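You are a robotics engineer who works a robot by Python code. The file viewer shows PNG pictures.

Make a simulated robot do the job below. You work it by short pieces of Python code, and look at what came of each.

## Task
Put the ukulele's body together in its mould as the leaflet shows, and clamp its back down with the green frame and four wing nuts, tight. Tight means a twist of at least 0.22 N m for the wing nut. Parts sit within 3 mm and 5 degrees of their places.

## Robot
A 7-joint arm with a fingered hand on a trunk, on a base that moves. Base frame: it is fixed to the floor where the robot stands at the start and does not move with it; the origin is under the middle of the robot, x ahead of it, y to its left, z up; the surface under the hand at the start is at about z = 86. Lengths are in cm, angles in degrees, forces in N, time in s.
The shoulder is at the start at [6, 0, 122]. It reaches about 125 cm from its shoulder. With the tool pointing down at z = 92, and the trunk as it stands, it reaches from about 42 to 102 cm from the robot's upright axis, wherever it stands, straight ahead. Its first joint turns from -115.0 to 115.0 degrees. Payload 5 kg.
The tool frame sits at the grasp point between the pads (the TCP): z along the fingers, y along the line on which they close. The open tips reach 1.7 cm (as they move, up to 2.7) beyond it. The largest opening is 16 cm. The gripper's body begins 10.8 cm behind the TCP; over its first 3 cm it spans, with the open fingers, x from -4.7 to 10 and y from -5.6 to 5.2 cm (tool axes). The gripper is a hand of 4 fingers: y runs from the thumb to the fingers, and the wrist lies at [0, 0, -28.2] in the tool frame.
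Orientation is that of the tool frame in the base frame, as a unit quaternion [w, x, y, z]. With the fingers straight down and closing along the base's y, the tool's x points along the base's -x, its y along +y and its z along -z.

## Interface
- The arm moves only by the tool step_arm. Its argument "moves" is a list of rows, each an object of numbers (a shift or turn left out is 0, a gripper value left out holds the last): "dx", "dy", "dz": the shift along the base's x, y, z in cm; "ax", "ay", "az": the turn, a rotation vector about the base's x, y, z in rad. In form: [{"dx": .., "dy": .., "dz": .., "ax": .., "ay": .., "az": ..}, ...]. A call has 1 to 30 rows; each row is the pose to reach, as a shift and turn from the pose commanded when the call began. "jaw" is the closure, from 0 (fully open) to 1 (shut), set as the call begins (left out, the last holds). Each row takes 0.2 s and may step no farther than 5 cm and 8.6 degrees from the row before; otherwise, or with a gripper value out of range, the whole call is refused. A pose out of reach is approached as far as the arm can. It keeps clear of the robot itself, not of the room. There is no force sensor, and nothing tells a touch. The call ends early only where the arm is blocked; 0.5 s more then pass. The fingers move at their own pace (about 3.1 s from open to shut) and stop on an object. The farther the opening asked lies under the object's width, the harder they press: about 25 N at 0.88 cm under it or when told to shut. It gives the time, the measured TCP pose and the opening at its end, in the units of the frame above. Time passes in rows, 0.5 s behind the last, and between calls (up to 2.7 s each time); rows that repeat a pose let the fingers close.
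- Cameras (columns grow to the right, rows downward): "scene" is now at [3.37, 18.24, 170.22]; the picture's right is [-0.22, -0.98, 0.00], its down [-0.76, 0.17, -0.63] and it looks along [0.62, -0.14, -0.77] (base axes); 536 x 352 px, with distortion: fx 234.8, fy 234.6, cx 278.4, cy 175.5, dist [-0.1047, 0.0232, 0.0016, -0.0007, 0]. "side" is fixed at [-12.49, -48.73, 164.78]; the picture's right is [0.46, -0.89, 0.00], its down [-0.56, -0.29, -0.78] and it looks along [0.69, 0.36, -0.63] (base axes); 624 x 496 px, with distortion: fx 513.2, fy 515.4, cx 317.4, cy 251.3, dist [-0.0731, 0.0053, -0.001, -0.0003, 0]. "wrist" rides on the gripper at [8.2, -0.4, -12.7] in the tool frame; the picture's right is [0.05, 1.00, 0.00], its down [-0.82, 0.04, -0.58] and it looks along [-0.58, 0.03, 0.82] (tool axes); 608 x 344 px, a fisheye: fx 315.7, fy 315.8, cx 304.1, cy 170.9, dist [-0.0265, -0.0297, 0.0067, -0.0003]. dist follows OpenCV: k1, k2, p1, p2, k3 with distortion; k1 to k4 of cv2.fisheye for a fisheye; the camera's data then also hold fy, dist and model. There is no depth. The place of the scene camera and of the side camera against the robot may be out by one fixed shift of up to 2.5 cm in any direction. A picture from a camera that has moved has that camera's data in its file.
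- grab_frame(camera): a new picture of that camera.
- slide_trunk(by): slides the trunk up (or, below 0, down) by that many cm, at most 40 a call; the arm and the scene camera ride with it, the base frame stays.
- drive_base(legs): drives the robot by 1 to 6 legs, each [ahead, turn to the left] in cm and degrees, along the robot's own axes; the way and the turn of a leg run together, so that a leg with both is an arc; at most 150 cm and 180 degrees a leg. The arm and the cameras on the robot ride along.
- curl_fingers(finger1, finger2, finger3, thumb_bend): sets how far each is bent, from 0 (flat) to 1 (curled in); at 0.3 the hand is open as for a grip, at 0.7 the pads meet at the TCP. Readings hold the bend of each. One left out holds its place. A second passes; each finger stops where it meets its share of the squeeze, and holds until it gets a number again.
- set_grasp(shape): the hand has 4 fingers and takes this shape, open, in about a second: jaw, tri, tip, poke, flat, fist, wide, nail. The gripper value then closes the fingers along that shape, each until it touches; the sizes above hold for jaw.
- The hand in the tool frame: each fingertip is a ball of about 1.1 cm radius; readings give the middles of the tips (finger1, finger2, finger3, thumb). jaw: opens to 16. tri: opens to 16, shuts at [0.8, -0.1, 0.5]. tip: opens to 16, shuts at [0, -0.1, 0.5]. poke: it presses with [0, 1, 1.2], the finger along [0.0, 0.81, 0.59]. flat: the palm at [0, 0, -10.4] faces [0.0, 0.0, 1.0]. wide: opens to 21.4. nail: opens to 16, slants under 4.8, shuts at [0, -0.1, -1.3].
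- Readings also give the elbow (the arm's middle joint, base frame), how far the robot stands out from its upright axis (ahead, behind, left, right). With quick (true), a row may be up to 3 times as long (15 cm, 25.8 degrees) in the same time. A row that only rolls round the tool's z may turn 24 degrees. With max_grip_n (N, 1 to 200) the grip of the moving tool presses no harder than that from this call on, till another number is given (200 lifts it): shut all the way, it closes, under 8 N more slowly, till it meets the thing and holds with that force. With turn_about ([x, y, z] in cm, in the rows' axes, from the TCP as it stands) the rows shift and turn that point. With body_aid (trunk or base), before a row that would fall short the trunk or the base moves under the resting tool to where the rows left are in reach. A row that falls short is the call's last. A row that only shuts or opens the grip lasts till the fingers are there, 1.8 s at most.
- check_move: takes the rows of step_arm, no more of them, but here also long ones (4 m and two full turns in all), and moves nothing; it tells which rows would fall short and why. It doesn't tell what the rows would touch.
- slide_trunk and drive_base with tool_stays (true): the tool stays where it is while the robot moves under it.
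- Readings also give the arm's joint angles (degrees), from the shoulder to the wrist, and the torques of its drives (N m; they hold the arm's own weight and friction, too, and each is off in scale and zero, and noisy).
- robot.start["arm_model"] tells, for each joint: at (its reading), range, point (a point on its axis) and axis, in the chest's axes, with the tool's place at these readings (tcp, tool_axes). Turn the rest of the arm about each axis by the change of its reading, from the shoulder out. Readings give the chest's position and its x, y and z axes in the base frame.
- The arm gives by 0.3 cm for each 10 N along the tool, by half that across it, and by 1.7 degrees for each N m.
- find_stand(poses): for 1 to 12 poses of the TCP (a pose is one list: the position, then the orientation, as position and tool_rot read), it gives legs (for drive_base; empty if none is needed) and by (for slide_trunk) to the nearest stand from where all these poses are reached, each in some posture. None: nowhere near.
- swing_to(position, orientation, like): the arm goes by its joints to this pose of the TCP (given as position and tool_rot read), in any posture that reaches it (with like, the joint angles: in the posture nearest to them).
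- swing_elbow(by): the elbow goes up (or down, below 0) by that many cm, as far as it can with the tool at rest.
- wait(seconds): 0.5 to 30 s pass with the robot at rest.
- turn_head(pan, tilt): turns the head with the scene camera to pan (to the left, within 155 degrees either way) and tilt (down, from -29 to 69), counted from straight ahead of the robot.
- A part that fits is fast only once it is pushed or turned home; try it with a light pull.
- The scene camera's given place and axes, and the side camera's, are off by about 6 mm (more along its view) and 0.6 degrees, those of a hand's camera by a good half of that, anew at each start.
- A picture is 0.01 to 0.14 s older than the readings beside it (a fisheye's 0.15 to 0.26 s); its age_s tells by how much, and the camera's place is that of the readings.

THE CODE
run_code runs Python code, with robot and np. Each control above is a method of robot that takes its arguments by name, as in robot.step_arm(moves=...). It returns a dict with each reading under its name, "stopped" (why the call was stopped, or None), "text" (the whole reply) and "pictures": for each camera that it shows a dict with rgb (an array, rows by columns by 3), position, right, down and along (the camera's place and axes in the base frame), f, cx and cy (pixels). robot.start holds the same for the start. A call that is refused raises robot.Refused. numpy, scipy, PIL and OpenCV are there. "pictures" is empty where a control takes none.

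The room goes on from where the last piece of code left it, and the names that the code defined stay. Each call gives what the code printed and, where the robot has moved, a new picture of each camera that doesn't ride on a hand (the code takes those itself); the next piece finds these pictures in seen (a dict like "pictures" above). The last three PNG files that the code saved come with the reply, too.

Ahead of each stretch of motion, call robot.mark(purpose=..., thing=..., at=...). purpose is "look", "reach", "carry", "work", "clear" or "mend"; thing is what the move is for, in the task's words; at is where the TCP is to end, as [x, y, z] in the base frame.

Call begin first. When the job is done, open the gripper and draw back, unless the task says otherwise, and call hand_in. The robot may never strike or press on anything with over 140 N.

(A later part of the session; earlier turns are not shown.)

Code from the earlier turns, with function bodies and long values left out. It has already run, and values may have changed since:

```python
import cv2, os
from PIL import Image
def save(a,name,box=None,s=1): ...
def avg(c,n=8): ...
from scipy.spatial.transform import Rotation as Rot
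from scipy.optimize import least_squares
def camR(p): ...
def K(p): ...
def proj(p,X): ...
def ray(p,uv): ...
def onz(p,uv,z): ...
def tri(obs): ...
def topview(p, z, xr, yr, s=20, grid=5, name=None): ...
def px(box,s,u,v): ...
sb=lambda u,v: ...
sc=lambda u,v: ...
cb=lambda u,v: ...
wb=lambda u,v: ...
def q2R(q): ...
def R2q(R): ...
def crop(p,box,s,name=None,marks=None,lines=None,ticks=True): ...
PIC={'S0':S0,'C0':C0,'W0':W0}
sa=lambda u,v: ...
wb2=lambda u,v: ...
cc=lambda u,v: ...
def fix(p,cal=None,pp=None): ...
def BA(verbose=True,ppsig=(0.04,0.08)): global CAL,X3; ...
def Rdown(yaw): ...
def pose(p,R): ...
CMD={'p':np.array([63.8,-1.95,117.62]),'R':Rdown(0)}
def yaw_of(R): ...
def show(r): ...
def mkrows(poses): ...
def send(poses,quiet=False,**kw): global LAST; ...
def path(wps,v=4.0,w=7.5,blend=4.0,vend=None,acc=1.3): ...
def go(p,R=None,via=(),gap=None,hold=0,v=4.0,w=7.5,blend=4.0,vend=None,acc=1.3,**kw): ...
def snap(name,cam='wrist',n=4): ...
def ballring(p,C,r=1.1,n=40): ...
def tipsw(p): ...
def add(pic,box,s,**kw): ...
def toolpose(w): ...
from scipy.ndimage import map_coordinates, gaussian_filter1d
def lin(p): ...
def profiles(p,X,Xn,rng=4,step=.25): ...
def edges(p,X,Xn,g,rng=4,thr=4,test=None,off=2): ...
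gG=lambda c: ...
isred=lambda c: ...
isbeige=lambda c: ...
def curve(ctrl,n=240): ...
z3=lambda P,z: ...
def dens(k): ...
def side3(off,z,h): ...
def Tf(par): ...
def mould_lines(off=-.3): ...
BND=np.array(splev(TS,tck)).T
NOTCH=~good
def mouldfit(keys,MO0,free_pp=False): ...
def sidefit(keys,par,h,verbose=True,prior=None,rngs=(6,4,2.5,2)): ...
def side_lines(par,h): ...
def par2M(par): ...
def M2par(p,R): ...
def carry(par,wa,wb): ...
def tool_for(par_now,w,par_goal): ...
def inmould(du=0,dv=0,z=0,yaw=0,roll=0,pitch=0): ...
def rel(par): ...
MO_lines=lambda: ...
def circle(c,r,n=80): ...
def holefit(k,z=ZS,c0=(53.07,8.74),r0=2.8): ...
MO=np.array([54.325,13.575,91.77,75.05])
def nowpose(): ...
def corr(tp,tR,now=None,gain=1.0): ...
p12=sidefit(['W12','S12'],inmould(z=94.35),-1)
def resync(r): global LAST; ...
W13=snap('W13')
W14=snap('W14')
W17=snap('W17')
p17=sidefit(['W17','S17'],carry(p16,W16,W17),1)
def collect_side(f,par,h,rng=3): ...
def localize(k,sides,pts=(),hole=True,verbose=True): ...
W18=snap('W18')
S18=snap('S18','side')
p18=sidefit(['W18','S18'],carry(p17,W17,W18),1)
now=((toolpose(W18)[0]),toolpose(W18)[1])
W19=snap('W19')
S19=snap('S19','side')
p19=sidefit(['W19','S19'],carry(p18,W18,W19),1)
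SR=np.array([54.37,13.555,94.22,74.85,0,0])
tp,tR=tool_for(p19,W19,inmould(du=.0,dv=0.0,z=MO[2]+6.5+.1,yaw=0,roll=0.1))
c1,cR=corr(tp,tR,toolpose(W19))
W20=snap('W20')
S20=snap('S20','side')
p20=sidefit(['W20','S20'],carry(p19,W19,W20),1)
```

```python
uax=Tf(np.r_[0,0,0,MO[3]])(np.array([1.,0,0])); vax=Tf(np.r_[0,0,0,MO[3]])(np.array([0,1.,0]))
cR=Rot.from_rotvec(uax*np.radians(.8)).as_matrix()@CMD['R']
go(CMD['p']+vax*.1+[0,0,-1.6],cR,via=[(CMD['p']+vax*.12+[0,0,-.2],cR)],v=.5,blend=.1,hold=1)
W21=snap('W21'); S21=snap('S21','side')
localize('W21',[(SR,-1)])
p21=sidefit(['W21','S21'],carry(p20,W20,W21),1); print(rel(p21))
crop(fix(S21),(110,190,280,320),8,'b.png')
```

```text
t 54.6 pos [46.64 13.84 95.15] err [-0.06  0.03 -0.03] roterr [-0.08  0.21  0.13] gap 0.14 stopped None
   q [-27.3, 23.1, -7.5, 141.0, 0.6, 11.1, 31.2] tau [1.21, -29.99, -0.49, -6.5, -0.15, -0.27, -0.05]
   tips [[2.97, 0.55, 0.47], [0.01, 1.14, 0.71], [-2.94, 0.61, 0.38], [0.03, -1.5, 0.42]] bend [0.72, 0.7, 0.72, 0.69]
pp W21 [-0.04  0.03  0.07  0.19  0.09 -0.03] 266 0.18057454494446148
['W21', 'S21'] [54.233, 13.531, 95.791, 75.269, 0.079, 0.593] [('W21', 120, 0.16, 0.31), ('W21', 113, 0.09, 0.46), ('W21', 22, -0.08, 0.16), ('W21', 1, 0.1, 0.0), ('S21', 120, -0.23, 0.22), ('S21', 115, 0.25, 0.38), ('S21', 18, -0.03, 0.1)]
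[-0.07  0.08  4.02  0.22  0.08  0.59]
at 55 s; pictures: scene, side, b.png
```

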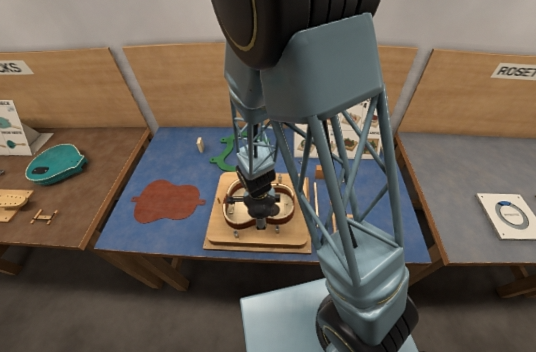

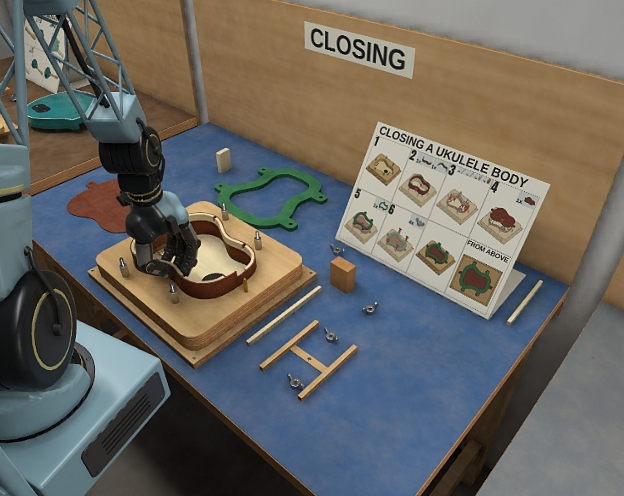

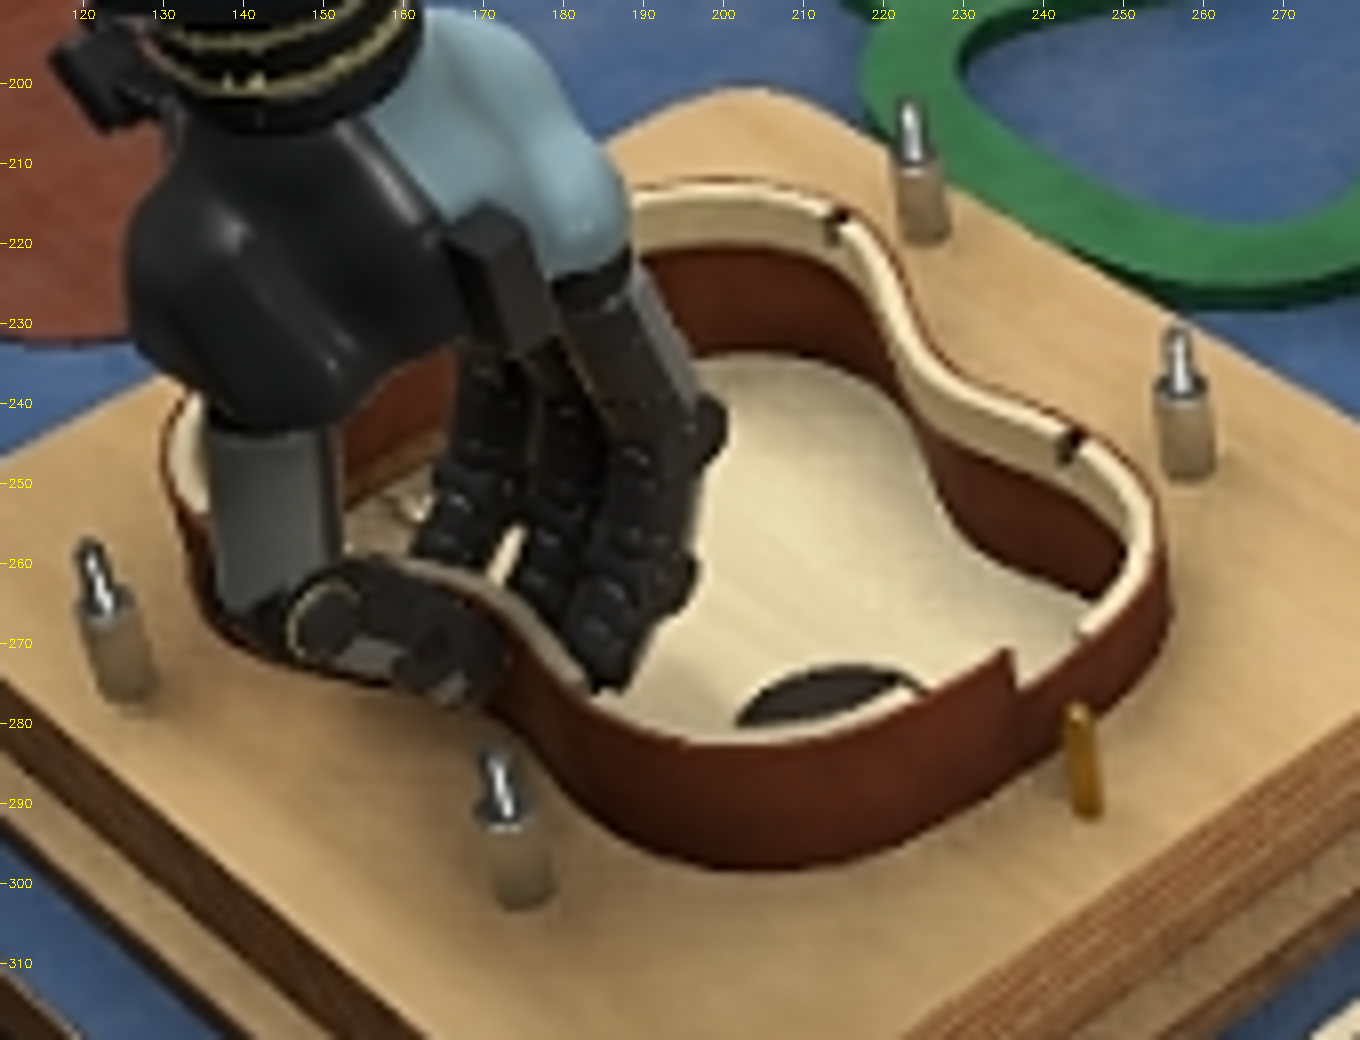

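```python
cR=Rot.from_rotvec(vax*np.radians(-.4)).as_matrix()@CMD['R']
r=go(CMD['p']+[0,0,-1.85]+uax*.04,cR,v=.7,vend=.2,hold=1)
W22=snap('W22'); S22=snap('S22','side')
localize('W22',[(SR,-1)])
p22=sidefit(['W22','S22'],carry(p21,W21,W22),1); print(rel(p22))
crop(fix(S22),(110,190,280,320),8,'b.png')
```

```text
t 55.9 pos [46.62 13.82 93.77] err [-0.09 -0.02  0.44] roterr [ 0.13  0.5  -0.  ] gap 0.22 stopped None
   q [-25.6, 25.2, -5.9, 140.9, 1.3, 9.0, 30.6] tau [1.09, -23.93, 0.71, -5.55, -0.12, -1.02, -0.06]
   tips [[3.0, 0.6, 0.48], [0.01, 1.22, 0.72], [-2.94, 0.61, 0.38], [-0.11, -1.39, 0.42]] bend [0.72, 0.69, 0.72, 0.69]
pp W22 [0.   0.07 0.04 0.15 0.02 0.05] 280 0.22912359968532645
['W22', 'S22'] [54.213, 13.629, 94.283, 75.09, 0.792, -0.06] [('W22', 120, 0.13, 0.31), ('W22', 117, 0.04, 0.46), ('W22', 15, -0.12, 0.25), ('S22', 125, -0.3, 0.34), ('S22', 106, 0.3, 0.33), ('S22', 20, 0.01, 0.16)]
[ 0.02  0.12  2.51  0.04  0.79 -0.06]
at 56 s; pictures: scene, side, b.png
```

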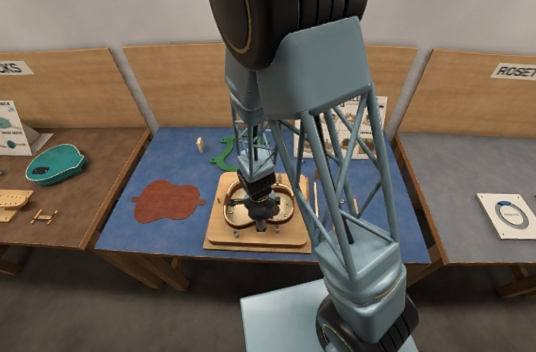

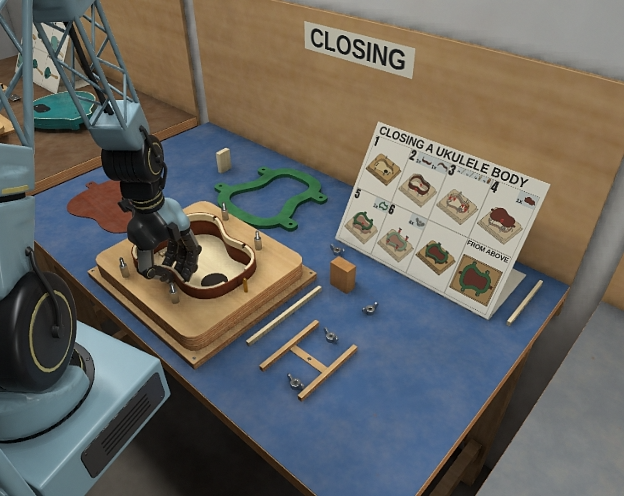

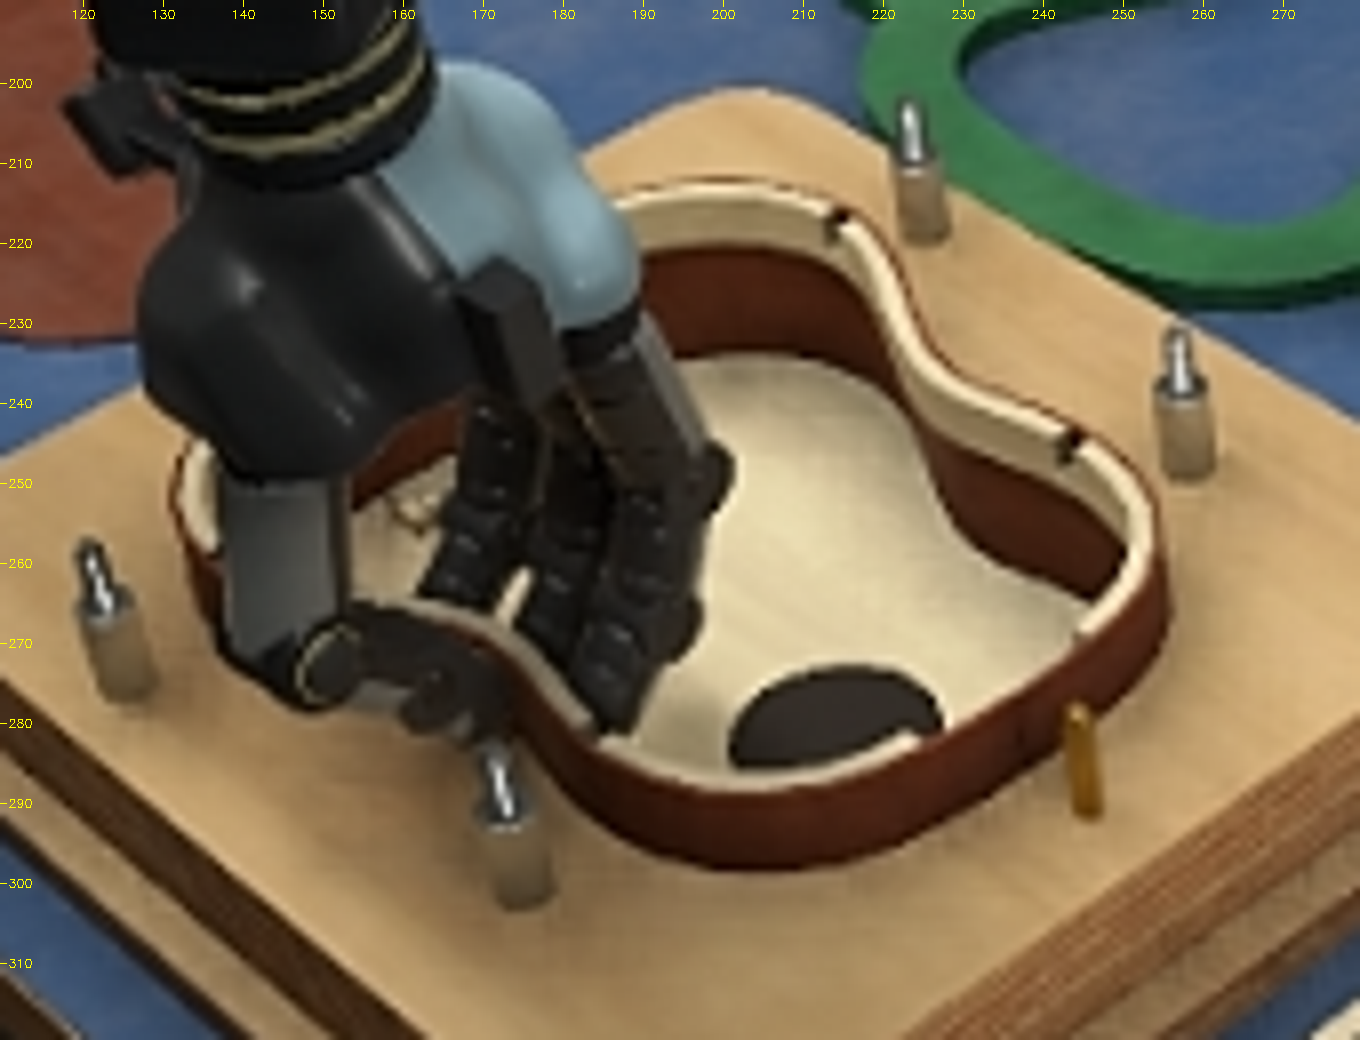

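```python
robot.mark(purpose='clear',thing='left-hand side of the body',at=[54,4,106])
go(CMD['p']+[0,0,.4],v=.4)
r=send([(CMD['p'],CMD['R'])],jaw=1-3.2/16)
if r['finger_gap']>2:
    go([54,4,106],Rdown(-78),via=[(CMD['p']+[0,0,6],CMD['R'])],blend=2.5)
    robot.mark(purpose='reach',thing='neck block',at=[66,-16.2,92.3])
    r=robot.set_grasp(shape='tip'); LAST=r; show(r)
W23=snap('W23'); S23=snap('S23','side')
SL=sidefit(['W23','S23'],[*p22[:2],94.22,p22[3],0,0],1,prior=[1,1,.01,1,.01,.01]); print(rel(SL))
crop(fix(W23),(0,0,608,344),2.3,'a.png')
crop(fix(S23),(110,110,300,320),6,'b.png',marks=tipsw(W23))
```

```text
t 56.5 pos [46.65 13.8  93.8 ] err [-0.06 -0.04  0.07] roterr [ 0.13  0.5  -0.  ] gap 0.2 stopped None
   q [-25.6, 25.0, -5.9, 141.0, 1.3, 9.0, 30.5] tau [0.64, -29.91, -0.17, -7.66, -0.1, -0.92, 0.03]
   tips [[3.0, 0.6, 0.48], [0.01, 1.22, 0.72], [-2.94, 0.61, 0.38], [-0.11, -1.39, 0.42]] bend [0.72, 0.69, 0.72, 0.69]
t 58.2 pos [46.76 13.72 93.93] err [ 0.05 -0.12  0.2 ] roterr [0.2  0.41 0.  ] gap 4.12 stopped None
   q [-25.3, 24.9, -5.8, 140.9, 1.2, 9.2, 30.4] tau [0.4, -26.78, 0.94, -2.55, 0.02, 0.18, -0.1]
   tips [[2.98, 2.64, 0.57], [0.05, 2.72, 0.7], [-2.96, 2.57, 0.51], [-0.01, -3.66, 0.31]] bend [0.62, 0.62, 0.62, 0.57]
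t 60.4 pos [ 53.92   4.13 106.11] err [-0.08  0.13  0.11] roterr [ 0.06  0.25 -0.23] gap 3.15 stopped None
   q [-5.4, 15.4, -0.8, 128.5, 0.5, 36.3, -7.3] tau [-0.24, -29.4, -0.43, -12.65, -0.12, -0.09, -0.09]
   tips [[2.98, 2.64, 0.57], [0.05, 2.72, 0.7], [-2.96, 2.57, 0.51], [-0.06, -2.93, 0.44]] bend [0.62, 0.62, 0.62, 0.62]
t 61.3 pos [ 53.91   4.14 106.1 ] err [-0.09  0.14  0.1 ] roterr [ 0.07  0.09 -0.39] gap 15.94 stopped None
   q [-5.5, 15.4, -0.9, 128.5, 0.4, 36.2, -7.1] tau [-0.02, -28.37, 0.26, -11.88, 0.0, -0.01, 0.03]
   tips [[3.1, 11.47, -0.67], [-0.01, 8.87, 0.77], [-2.98, 12.17, -1.26], [-0.06, -8.9, 0.59]] bend [0.11, 0.31, 0.04, 0.32]
['W23', 'S23'] [54.281, 13.517, 94.265, 75.169, 0.0, 0.004] [('W23', 50, 0.15, 0.21), ('W23', 50, 0.22, 0.19), ('W23', 56, 0.3, 0.25), ('S23', 182, -0.12, 0.24), ('S23', 176, 0.0, 0.42), ('S23', 39, 0.09, 0.08)]
[-0.07  0.03  2.5   0.12  0.    0.  ]
at 61 s; pictures: scene, side, a.png, b.png
```

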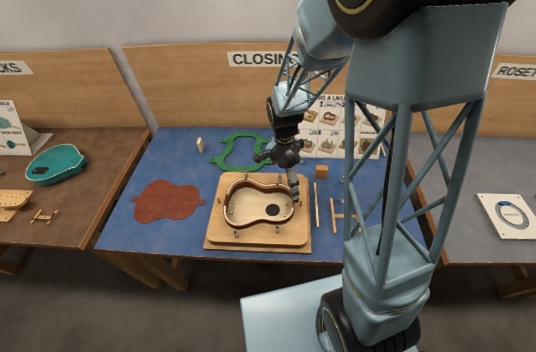

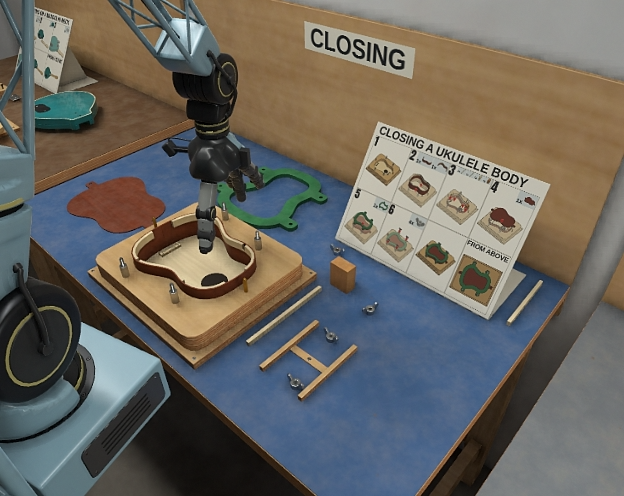

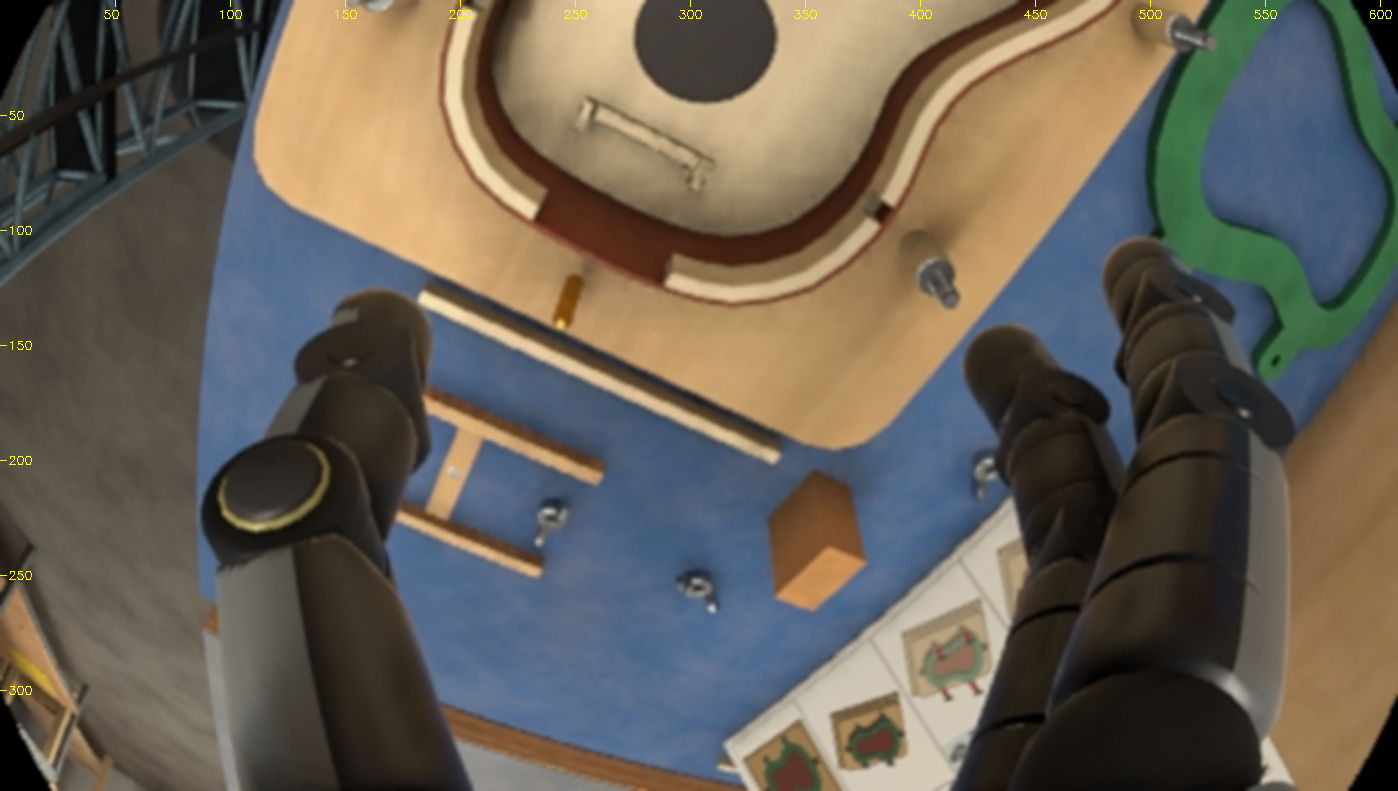

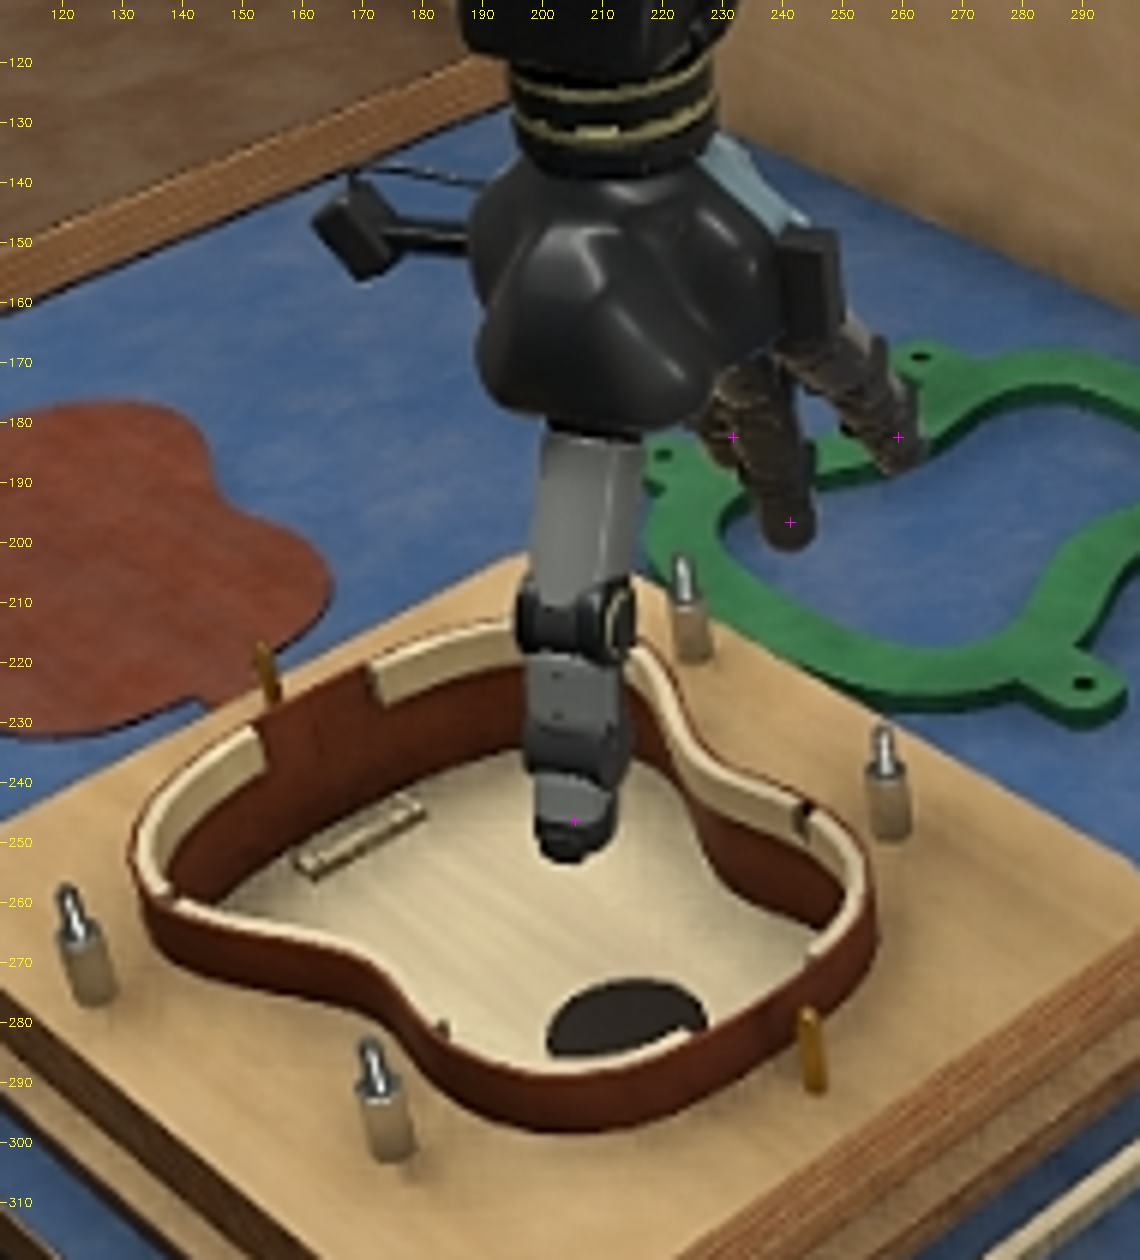

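```python
localize('W23',[(SR,-1),(SL,1)])
def mview(p,z,ur,vr,s=50,grid=1,frame=None):
    # picture: up=+u, left=+v, in the mould's frame
    fr=MO if frame is None else frame
    us=np.arange(ur[1],ur[0],-1/s); vs=np.arange(vr[1],vr[0],-1/s); V,U=np.meshgrid(vs,us)
    X=Tf(np.r_[fr[:2],z,fr[3]])(np.stack([U,V,0*U],-1)); uv=proj(p,X).astype(np.float32)
    im=cv2.remap(p['rgb'],uv[...,0],uv[...,1],cv2.INTER_CUBIC); o=im.copy()
    if grid:
        for x in np.arange(np.ceil(ur[0]/grid)*grid,ur[1],grid):
            v=int(round((ur[1]-x)*s)); cv2.line(o,(0,v),(im.shape[1],v),(0,255,255),1)
            for I in(im,o): cv2.putText(I,'%g'%x,(2,v-2),0,.45,(0,255,255),1)
        for y in np.arange(np.ceil(vr[0]/grid)*grid,vr[1],grid):
            u=int(round((vr[1]-y)*s)); cv2.line(o,(u,0),(u,im.shape[0]),(0,255,255),1)
            for I in(im,o): cv2.putText(I,'%g'%y,(u+2,12),0,.45,(0,255,255),1)
    return cv2.addWeighted(im,.7,o,.3,0)
def tile(ims,name,cols=2):
    h=max(i.shape[0] for i in ims); w=max(i.shape[1] for i in ims); rows=-(-len(ims)//cols)
    o=np.zeros((rows*(h+4),cols*(w+4),3),np.uint8)
    for k,i in enumerate(ims): o[(k//cols)*(h+4):(k//cols)*(h+4)+i.shape[0],(k%cols)*(w+4):(k%cols)*(w+4)+i.shape[1]]=i
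    Image.fromarray(o).save(name)
tile([mview(fix(PIC[k]),88.25,(-15,-8),(-4.5,4.5),70) for k in('W23','W6','W15','W1')],'a.png')
tile([mview(fix(PIC[k]),88.25,(8.5,15.5),(-4.5,4.5),70) for k in('W0','S0','S23','W1')],'b.png')
tile([crop(fix(W23),(320,195,390,275),8),crop(fix(W13),(135,15,225,130),5.5),crop(fix(W14),(95,30,205,165),4.7),crop(fix(S23),(325,250,365,298),13)],'c.png')
```

```text
pp W23 [-0.03 -0.01 -0.02  0.26  0.1   0.22] 577 0.5974227244012185
at 61 s; pictures: a.png, b.png, c.png
```

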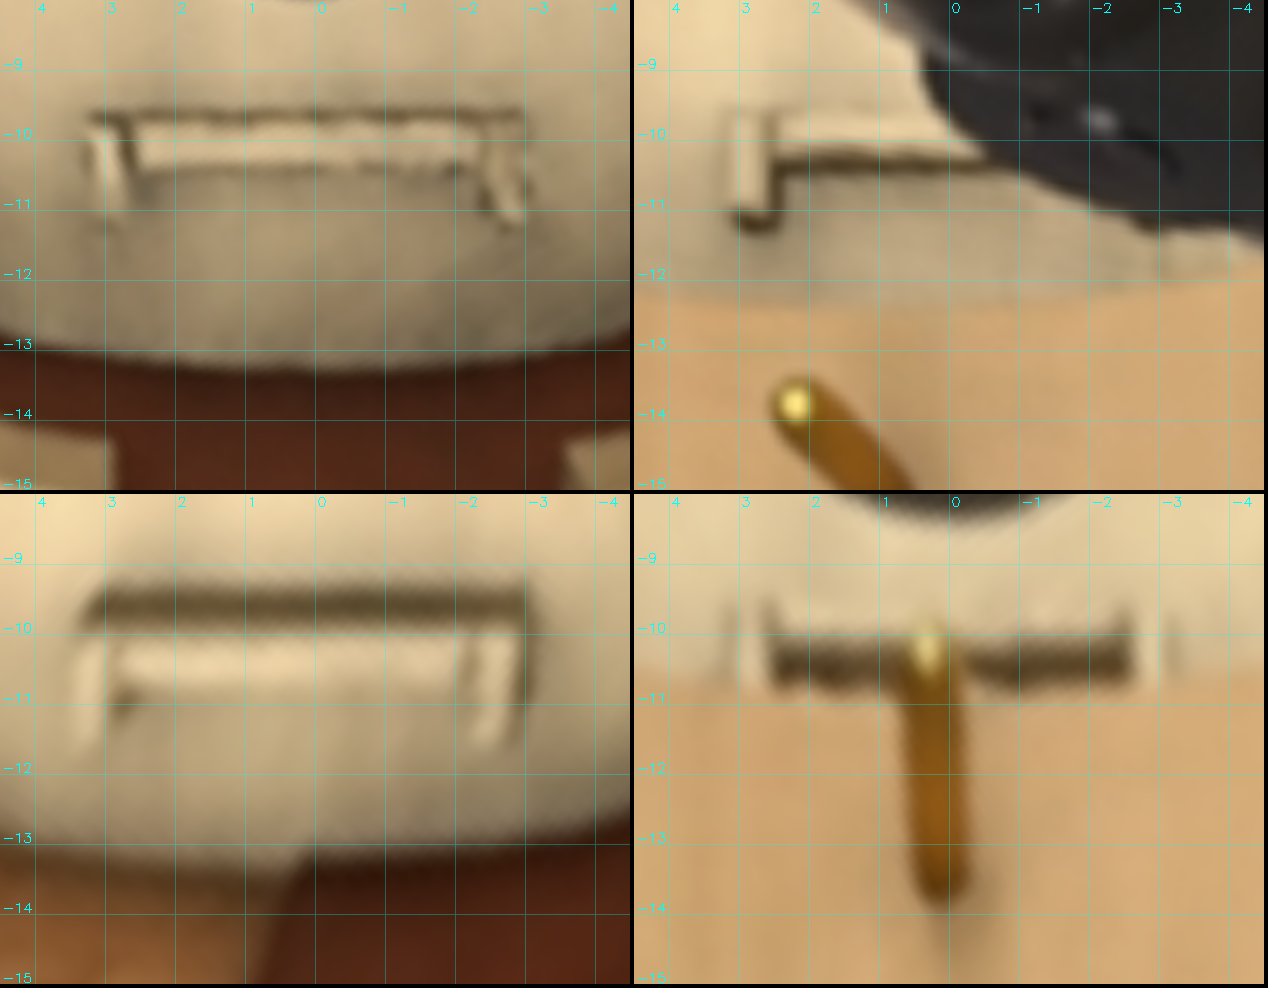

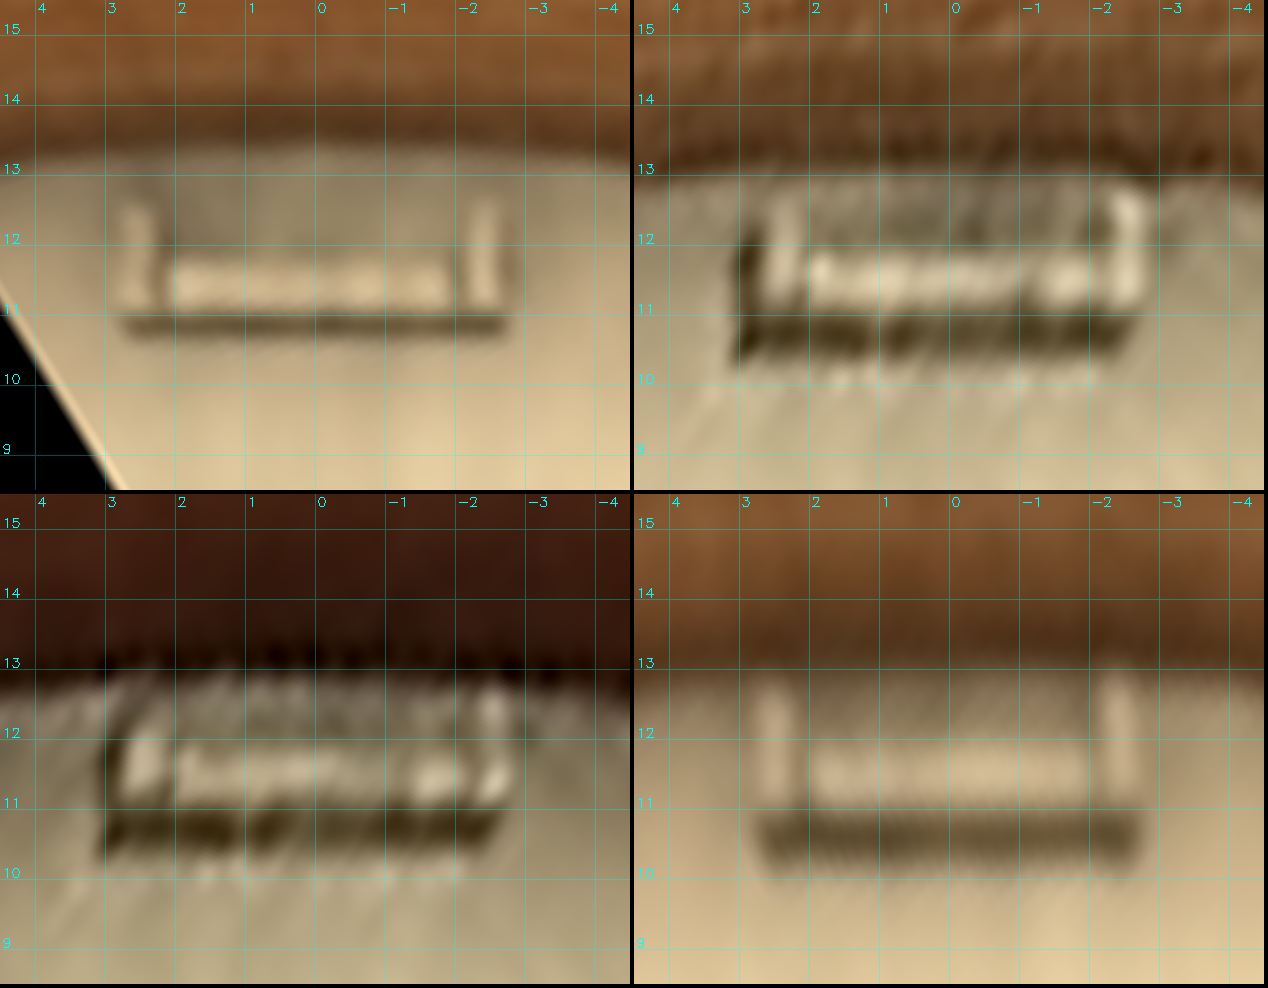

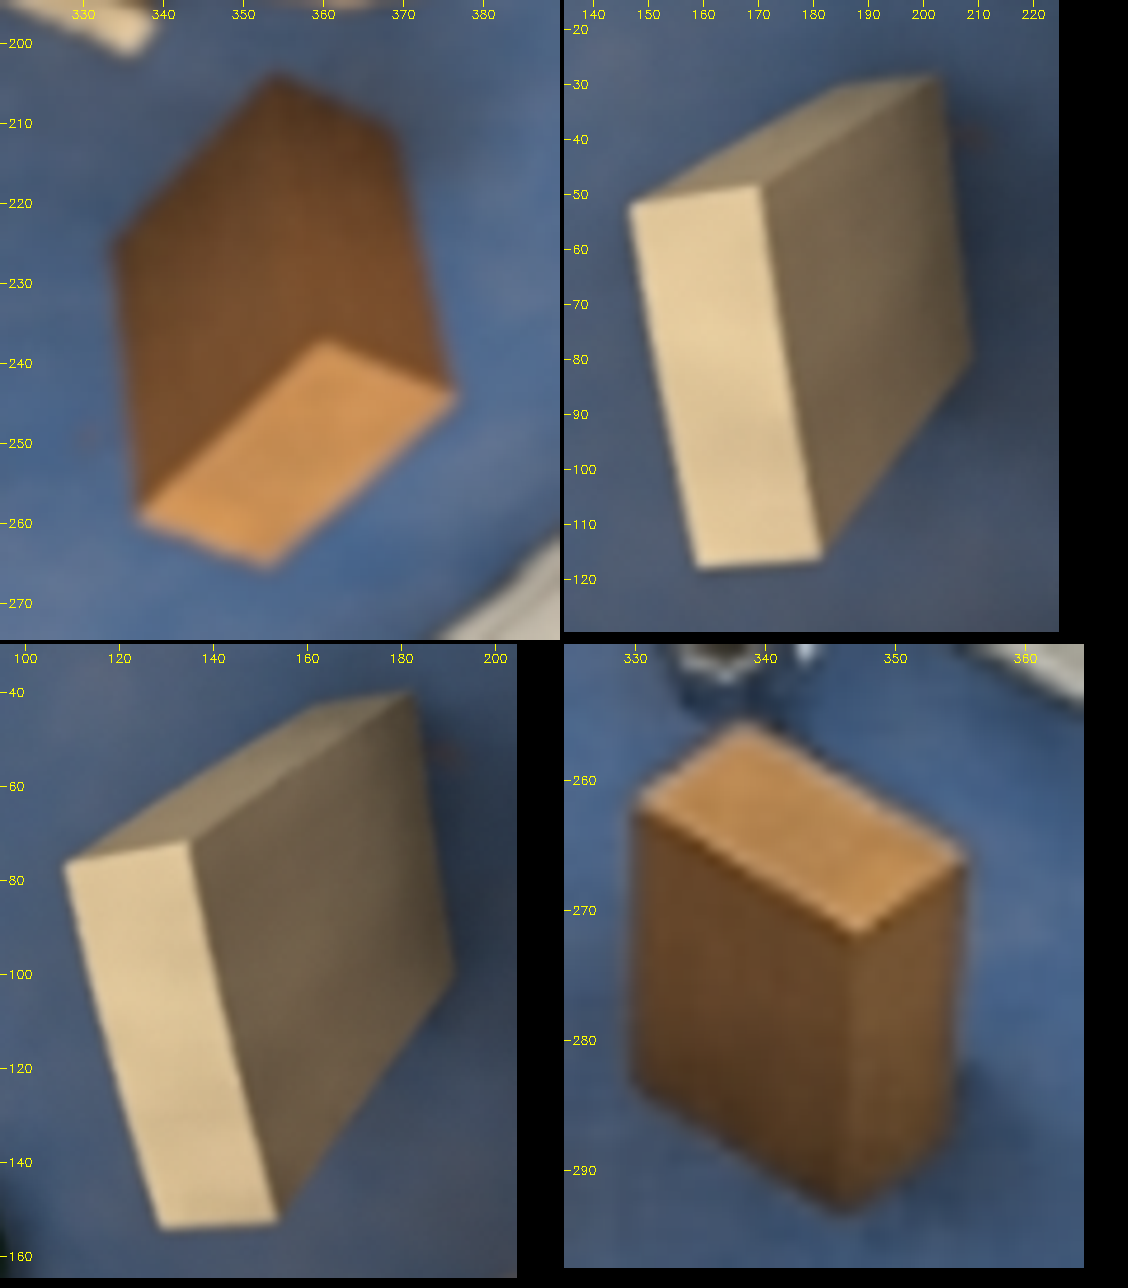

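```python
def boxpts(d):  # d=(thickness along X, width along Y, height); origin at the top's middle
    return np.array([[sx*d[0]/2,sy*d[1]/2,-sz*d[2]] for sz in(0,1) for sx,sy in((1,1),(1,-1),(-1,-1),(-1,1))])
BE=[(0,1),(1,2),(2,3),(3,0),(4,5),(5,6),(6,7),(7,4),(0,4),(1,5),(2,6),(3,7)]
BF={(0,1):(2,0),(1,2):(2,4),(2,3):(2,3),(3,0):(2,1),(4,5):(5,0),(5,6):(5,4),(6,7):(5,3),(7,4):(5,1),(0,4):(0,1),(1,5):(0,4),(2,6):(3,4),(3,7):(3,1)}
FN=np.array([[1,0,0],[0,1,0],[0,0,1],[-1,0,0],[0,-1,0],[0,0,-1.]])
def box_lines(par,d):
    P=Tf(par)(boxpts(d)); return [(P[[a,b]],(255,0,255)) for a,b in BE]
def coloredges(f,X,Xn,rng,thr=5,test=None):
    uv,n,s,pr,ok=profiles(f,X,Xn,rng+2); d=np.linalg.norm(gaussian_filter1d(pr,2,axis=1,order=1),axis=2)/.25
    m=8; k=np.argmax(d[:,m:-m],1)+m; i=np.arange(len(k)); a,b,c=d[i,k-1],d[i,k],d[i,k+1]; den=a-2*b+c
    fr=np.where(den<0,.5*(a-c)/np.where(den<0,den,-1),0); ok&=(b>thr)&(k>m)&(k<d.shape[1]-m-1)
    if test is not None: ok&=test(pr[i,k-m],pr[i,k+m])
    return np.where(ok)[0],(uv+n*(s[k]+fr*.25)[:,None])[ok],n[ok]
warm=lambda c:(c[...,0]>c[...,2]*1.15)&(c[...,0]>55)
notfinger=lambda a,b:(a.max(-1)>62)&(b.max(-1)>62)&(warm(a)|warm(b))
def boxfit(keys,par,d,prior,dprior=None,rngs=(6,4,2,2),skip=(),test=notfinger,verbose=True,ns=24):
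    v=np.r_[par,d].astype(float); v0=v.copy(); sig=np.r_[prior,[1e-3]*3 if dprior is None else dprior]; t=np.linspace(.08,.92,ns)[:,None]
    for rng in rngs:
        M=[]; P=Tf(v[:6])(boxpts(v[6:])); R=par2M(v[:6])[1]
        for k in keys:
            f=fix(PIC[k])
            for e in BE:
                if (k,e) in skip or e in skip: continue
                a,b=e; X=P[a]*(1-t)+P[b]*t; vd=f['position']-X.mean(0); vd/=np.linalg.norm(vd)
                c=[(R@FN[j])@vd for j in BF[e]]
                if max(c)<.1 or (0<min(c)<.1): continue
                side=np.cross(P[b]-P[a],vd); i,uv,n=coloredges(f,X,X+side*.01,max(1.25,rng*(1 if f['cam']=='wrist' else .5)),test=test)
                if len(i)>2: M.append((k,f,a,b,t[i],uv,n))
        def res(v,split=False):
            P=Tf(v[:6])(boxpts(v[6:])); L=[np.sum((proj(f,P[a]*(1-tt)+P[b]*tt)-uv)*n,1) for k,f,a,b,tt,uv,n in M]
            return L if split else np.concatenate(L+[(v-v0)/sig])
        s=least_squares(res,v,loss='soft_l1',f_scale=.5); v=s.x
    if verbose: print(keys,np.round(v,3).tolist(),[(m[0],m[2],m[3],len(r),round(float(r.mean()),1)) for m,r in zip(M,res(v,True))])
    return v[:6],v[6:]
PIC['S23']=S23
NB,NBd=boxfit(['W1','W23','S23','W0'],[66.6,-16.45,92.5,-16,0,0],[2.7,4.8,6.45],[1,1,1,10,.01,.01],[1,1,1])
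c=onz(fix(W13),[px((135,15),5.5,631-564,204),px((135,15),5.5,759-564,185),px((135,15),5.5,823-564,557),px((135,15),5.5,696-564,569)],92.5); print(c)
TB,TBd=boxfit(['W13','W14','S23','W12'],[*c.mean(0)[:2],92.5,np.degrees(np.arctan2(*(c[1]-c[0])[1::-1])),0,0],[1.3,4,6.45],[1,1,1,10,.01,.01],[1,1,1])
tile([crop(fix(W23),(320,195,390,275),8,lines=box_lines(NB,NBd)),crop(fix(W13),(135,15,225,130),5.5,lines=box_lines(TB,TBd)),crop(fix(W14),(95,30,205,165),4.7,lines=box_lines(TB,TBd)),crop(fix(S23),(325,250,365,298),13,lines=box_lines(NB,NBd))],'c.png')
```

```text
['W1', 'W23', 'S23', 'W0'] [66.501, -16.403, 92.452, -16.996, -0.001, -0.0, 2.809, 4.986, 6.462] [('W1', 0, 1, 24, 0.4), ('W1', 1, 2, 24, -0.0), ('W1', 2, 3, 24, 0.0), ('W1', 3, 0, 24, 0.3), ('W1', 5, 6, 23, 0.0), ('W1', 6, 7, 24, -0.4), ('W1', 1, 5, 22, 0.0), ('W1', 3, 7, 24, 0.3), ('W23', 0, 1, 24, -0.8), ('W23', 1, 2, 24, -0.1), ('W23', 2, 3, 24, 1.2), ('W23', 3, 0, 23, 0.4), ('W23', 6, 7, 24, 0.9), ('W23', 7, 4, 24, 0.2), ('W23', 0, 4, 24, 0.9), ('W23', 2, 6, 23, 0.4), ('S23', 0, 1, 24, 0.1), ('S23', 1, 2, 24, -0.2), ('S23', 2, 3, 24, -0.0), ('S23', 3, 0, 24, 0.2), ('S23', 5, 6, 24, -0.2), ('S23', 6, 7, 24, -0.1), ('S23', 1, 5, 24, -0.1), ('S23', 2, 6, 21, -0.3), ('S23', 3, 7, 24, -0.1), ('W0', 0, 1, 24, 0.6), ('W0', 1, 2, 24, 0.5), ('W0', 2, 3, 24, -0.1), ('W0', 3, 0, 24, -0.1), ('W0', 6, 7, 24, -0.5), ('W0', 7, 4, 8, -0.5), ('W0', 0, 4, 16, 0.4), ('W0', 2, 6, 23, -0.3), ('W0', 3, 7, 4, -1.4)]
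[[95.03 36.67 92.5 ]
 [95.29 38.18 92.5 ]
 [99.47 37.49 92.5 ]
 [99.24 35.89 92.5 ]]
['W13', 'W14', 'S23', 'W12'] [97.214, 37.115, 92.524, 79.894, 0.0, 0.001, 1.556, 4.224, 6.289] [('W13', 0, 1, 24, -0.7), ('W13', 1, 2, 24, 1.0), ('W13', 2, 3, 24, 0.7), ('W13', 3, 0, 24, -0.4), ('W13', 4, 5, 15, -0.1), ('W13', 7, 4, 24, -0.2), ('W13', 0, 4, 23, -0.3), ('W13', 1, 5, 24, 0.2), ('W13', 3, 7, 22, -0.3), ('W14', 0, 1, 24, 1.1), ('W14', 1, 2, 24, -0.9), ('W14', 2, 3, 24, -1.2), ('W14', 3, 0, 24, 1.0), ('W14', 4, 5, 4, 1.7), ('W14', 7, 4, 24, 1.1), ('W14', 0, 4, 24, 0.2), ('W14', 1, 5, 24, 0.1), ('W14', 3, 7, 23, 0.0), ('W12', 0, 1, 24, 0.9), ('W12', 1, 2, 24, 1.5), ('W12', 2, 3, 24, -0.5), ('W12', 3, 0, 22, -0.9), ('W12', 6, 7, 24, 0.1), ('W12', 7, 4, 23, -1.0), ('W12', 0, 4, 19, 1.2), ('W12', 2, 6, 24, 1.0), ('W12', 3, 7, 20, 1.5)]
at 61 s; pictures: c.png
```

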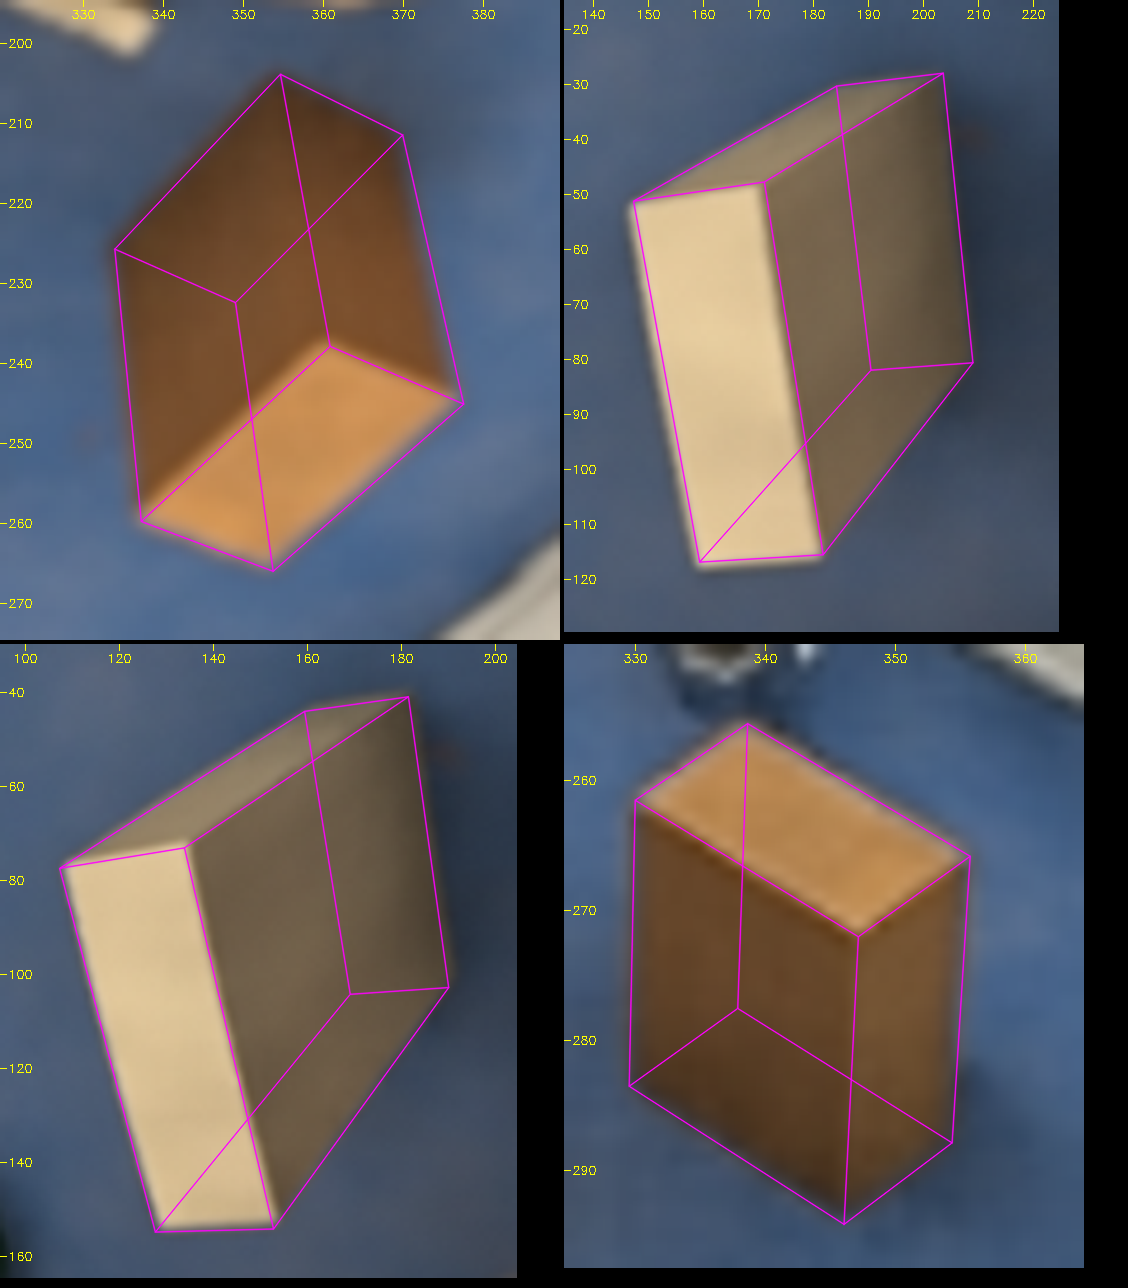

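```python
gN=Tf(NB)(np.array([-.78,0,0])); print(gN)
go([gN[0],gN[1]+.1,96],Rdown(-17),via=[([gN[0]-1.5,gN[1]+3,102],Rdown(-25))],gap=7.0,hold=2)
W24=snap('W24'); S24=snap('S24','side')
NB,_=boxfit(['W24','S24'],NB,NBd,[1,1,.02,10,.01,.01],verbose=False); print(NB)
crop(fix(W24),(0,0,608,344),2.3,'a.png',lines=box_lines(NB,NBd)+[(ballring(fix(W24),c),(0,255,255)) for c in tipsw(W24)])
print(tipsw(W24))
```

```text
[ 65.75 -16.18  92.45]
t 64.5 pos [ 65.75 -16.    96.01] err [-0.    0.08  0.01] roterr [-0.02 -0.11 -0.25] gap 6.97 stopped None
   q [22.8, 35.8, 9.5, 110.8, -10.0, 34.0, -79.2] tau [-0.03, -43.76, 2.19, -10.81, 0.12, -0.1, 0.07]
   tips [[3.0, 11.76, -0.85], [0.0, 4.42, 0.57], [-2.93, 12.53, -1.49], [0.06, -4.79, 0.35]] bend [0.06, 0.53, 0.01, 0.52]
[ 66.44 -16.3   92.46 -16.46  -0.    -0.  ]
[[ 66.37  -3.88  96.86]
 [ 67.06 -11.78  95.44]
 [ 72.26  -4.9   97.51]
 [ 64.27 -20.56  95.66]]
at 65 s; pictures: scene, side, a.png
```

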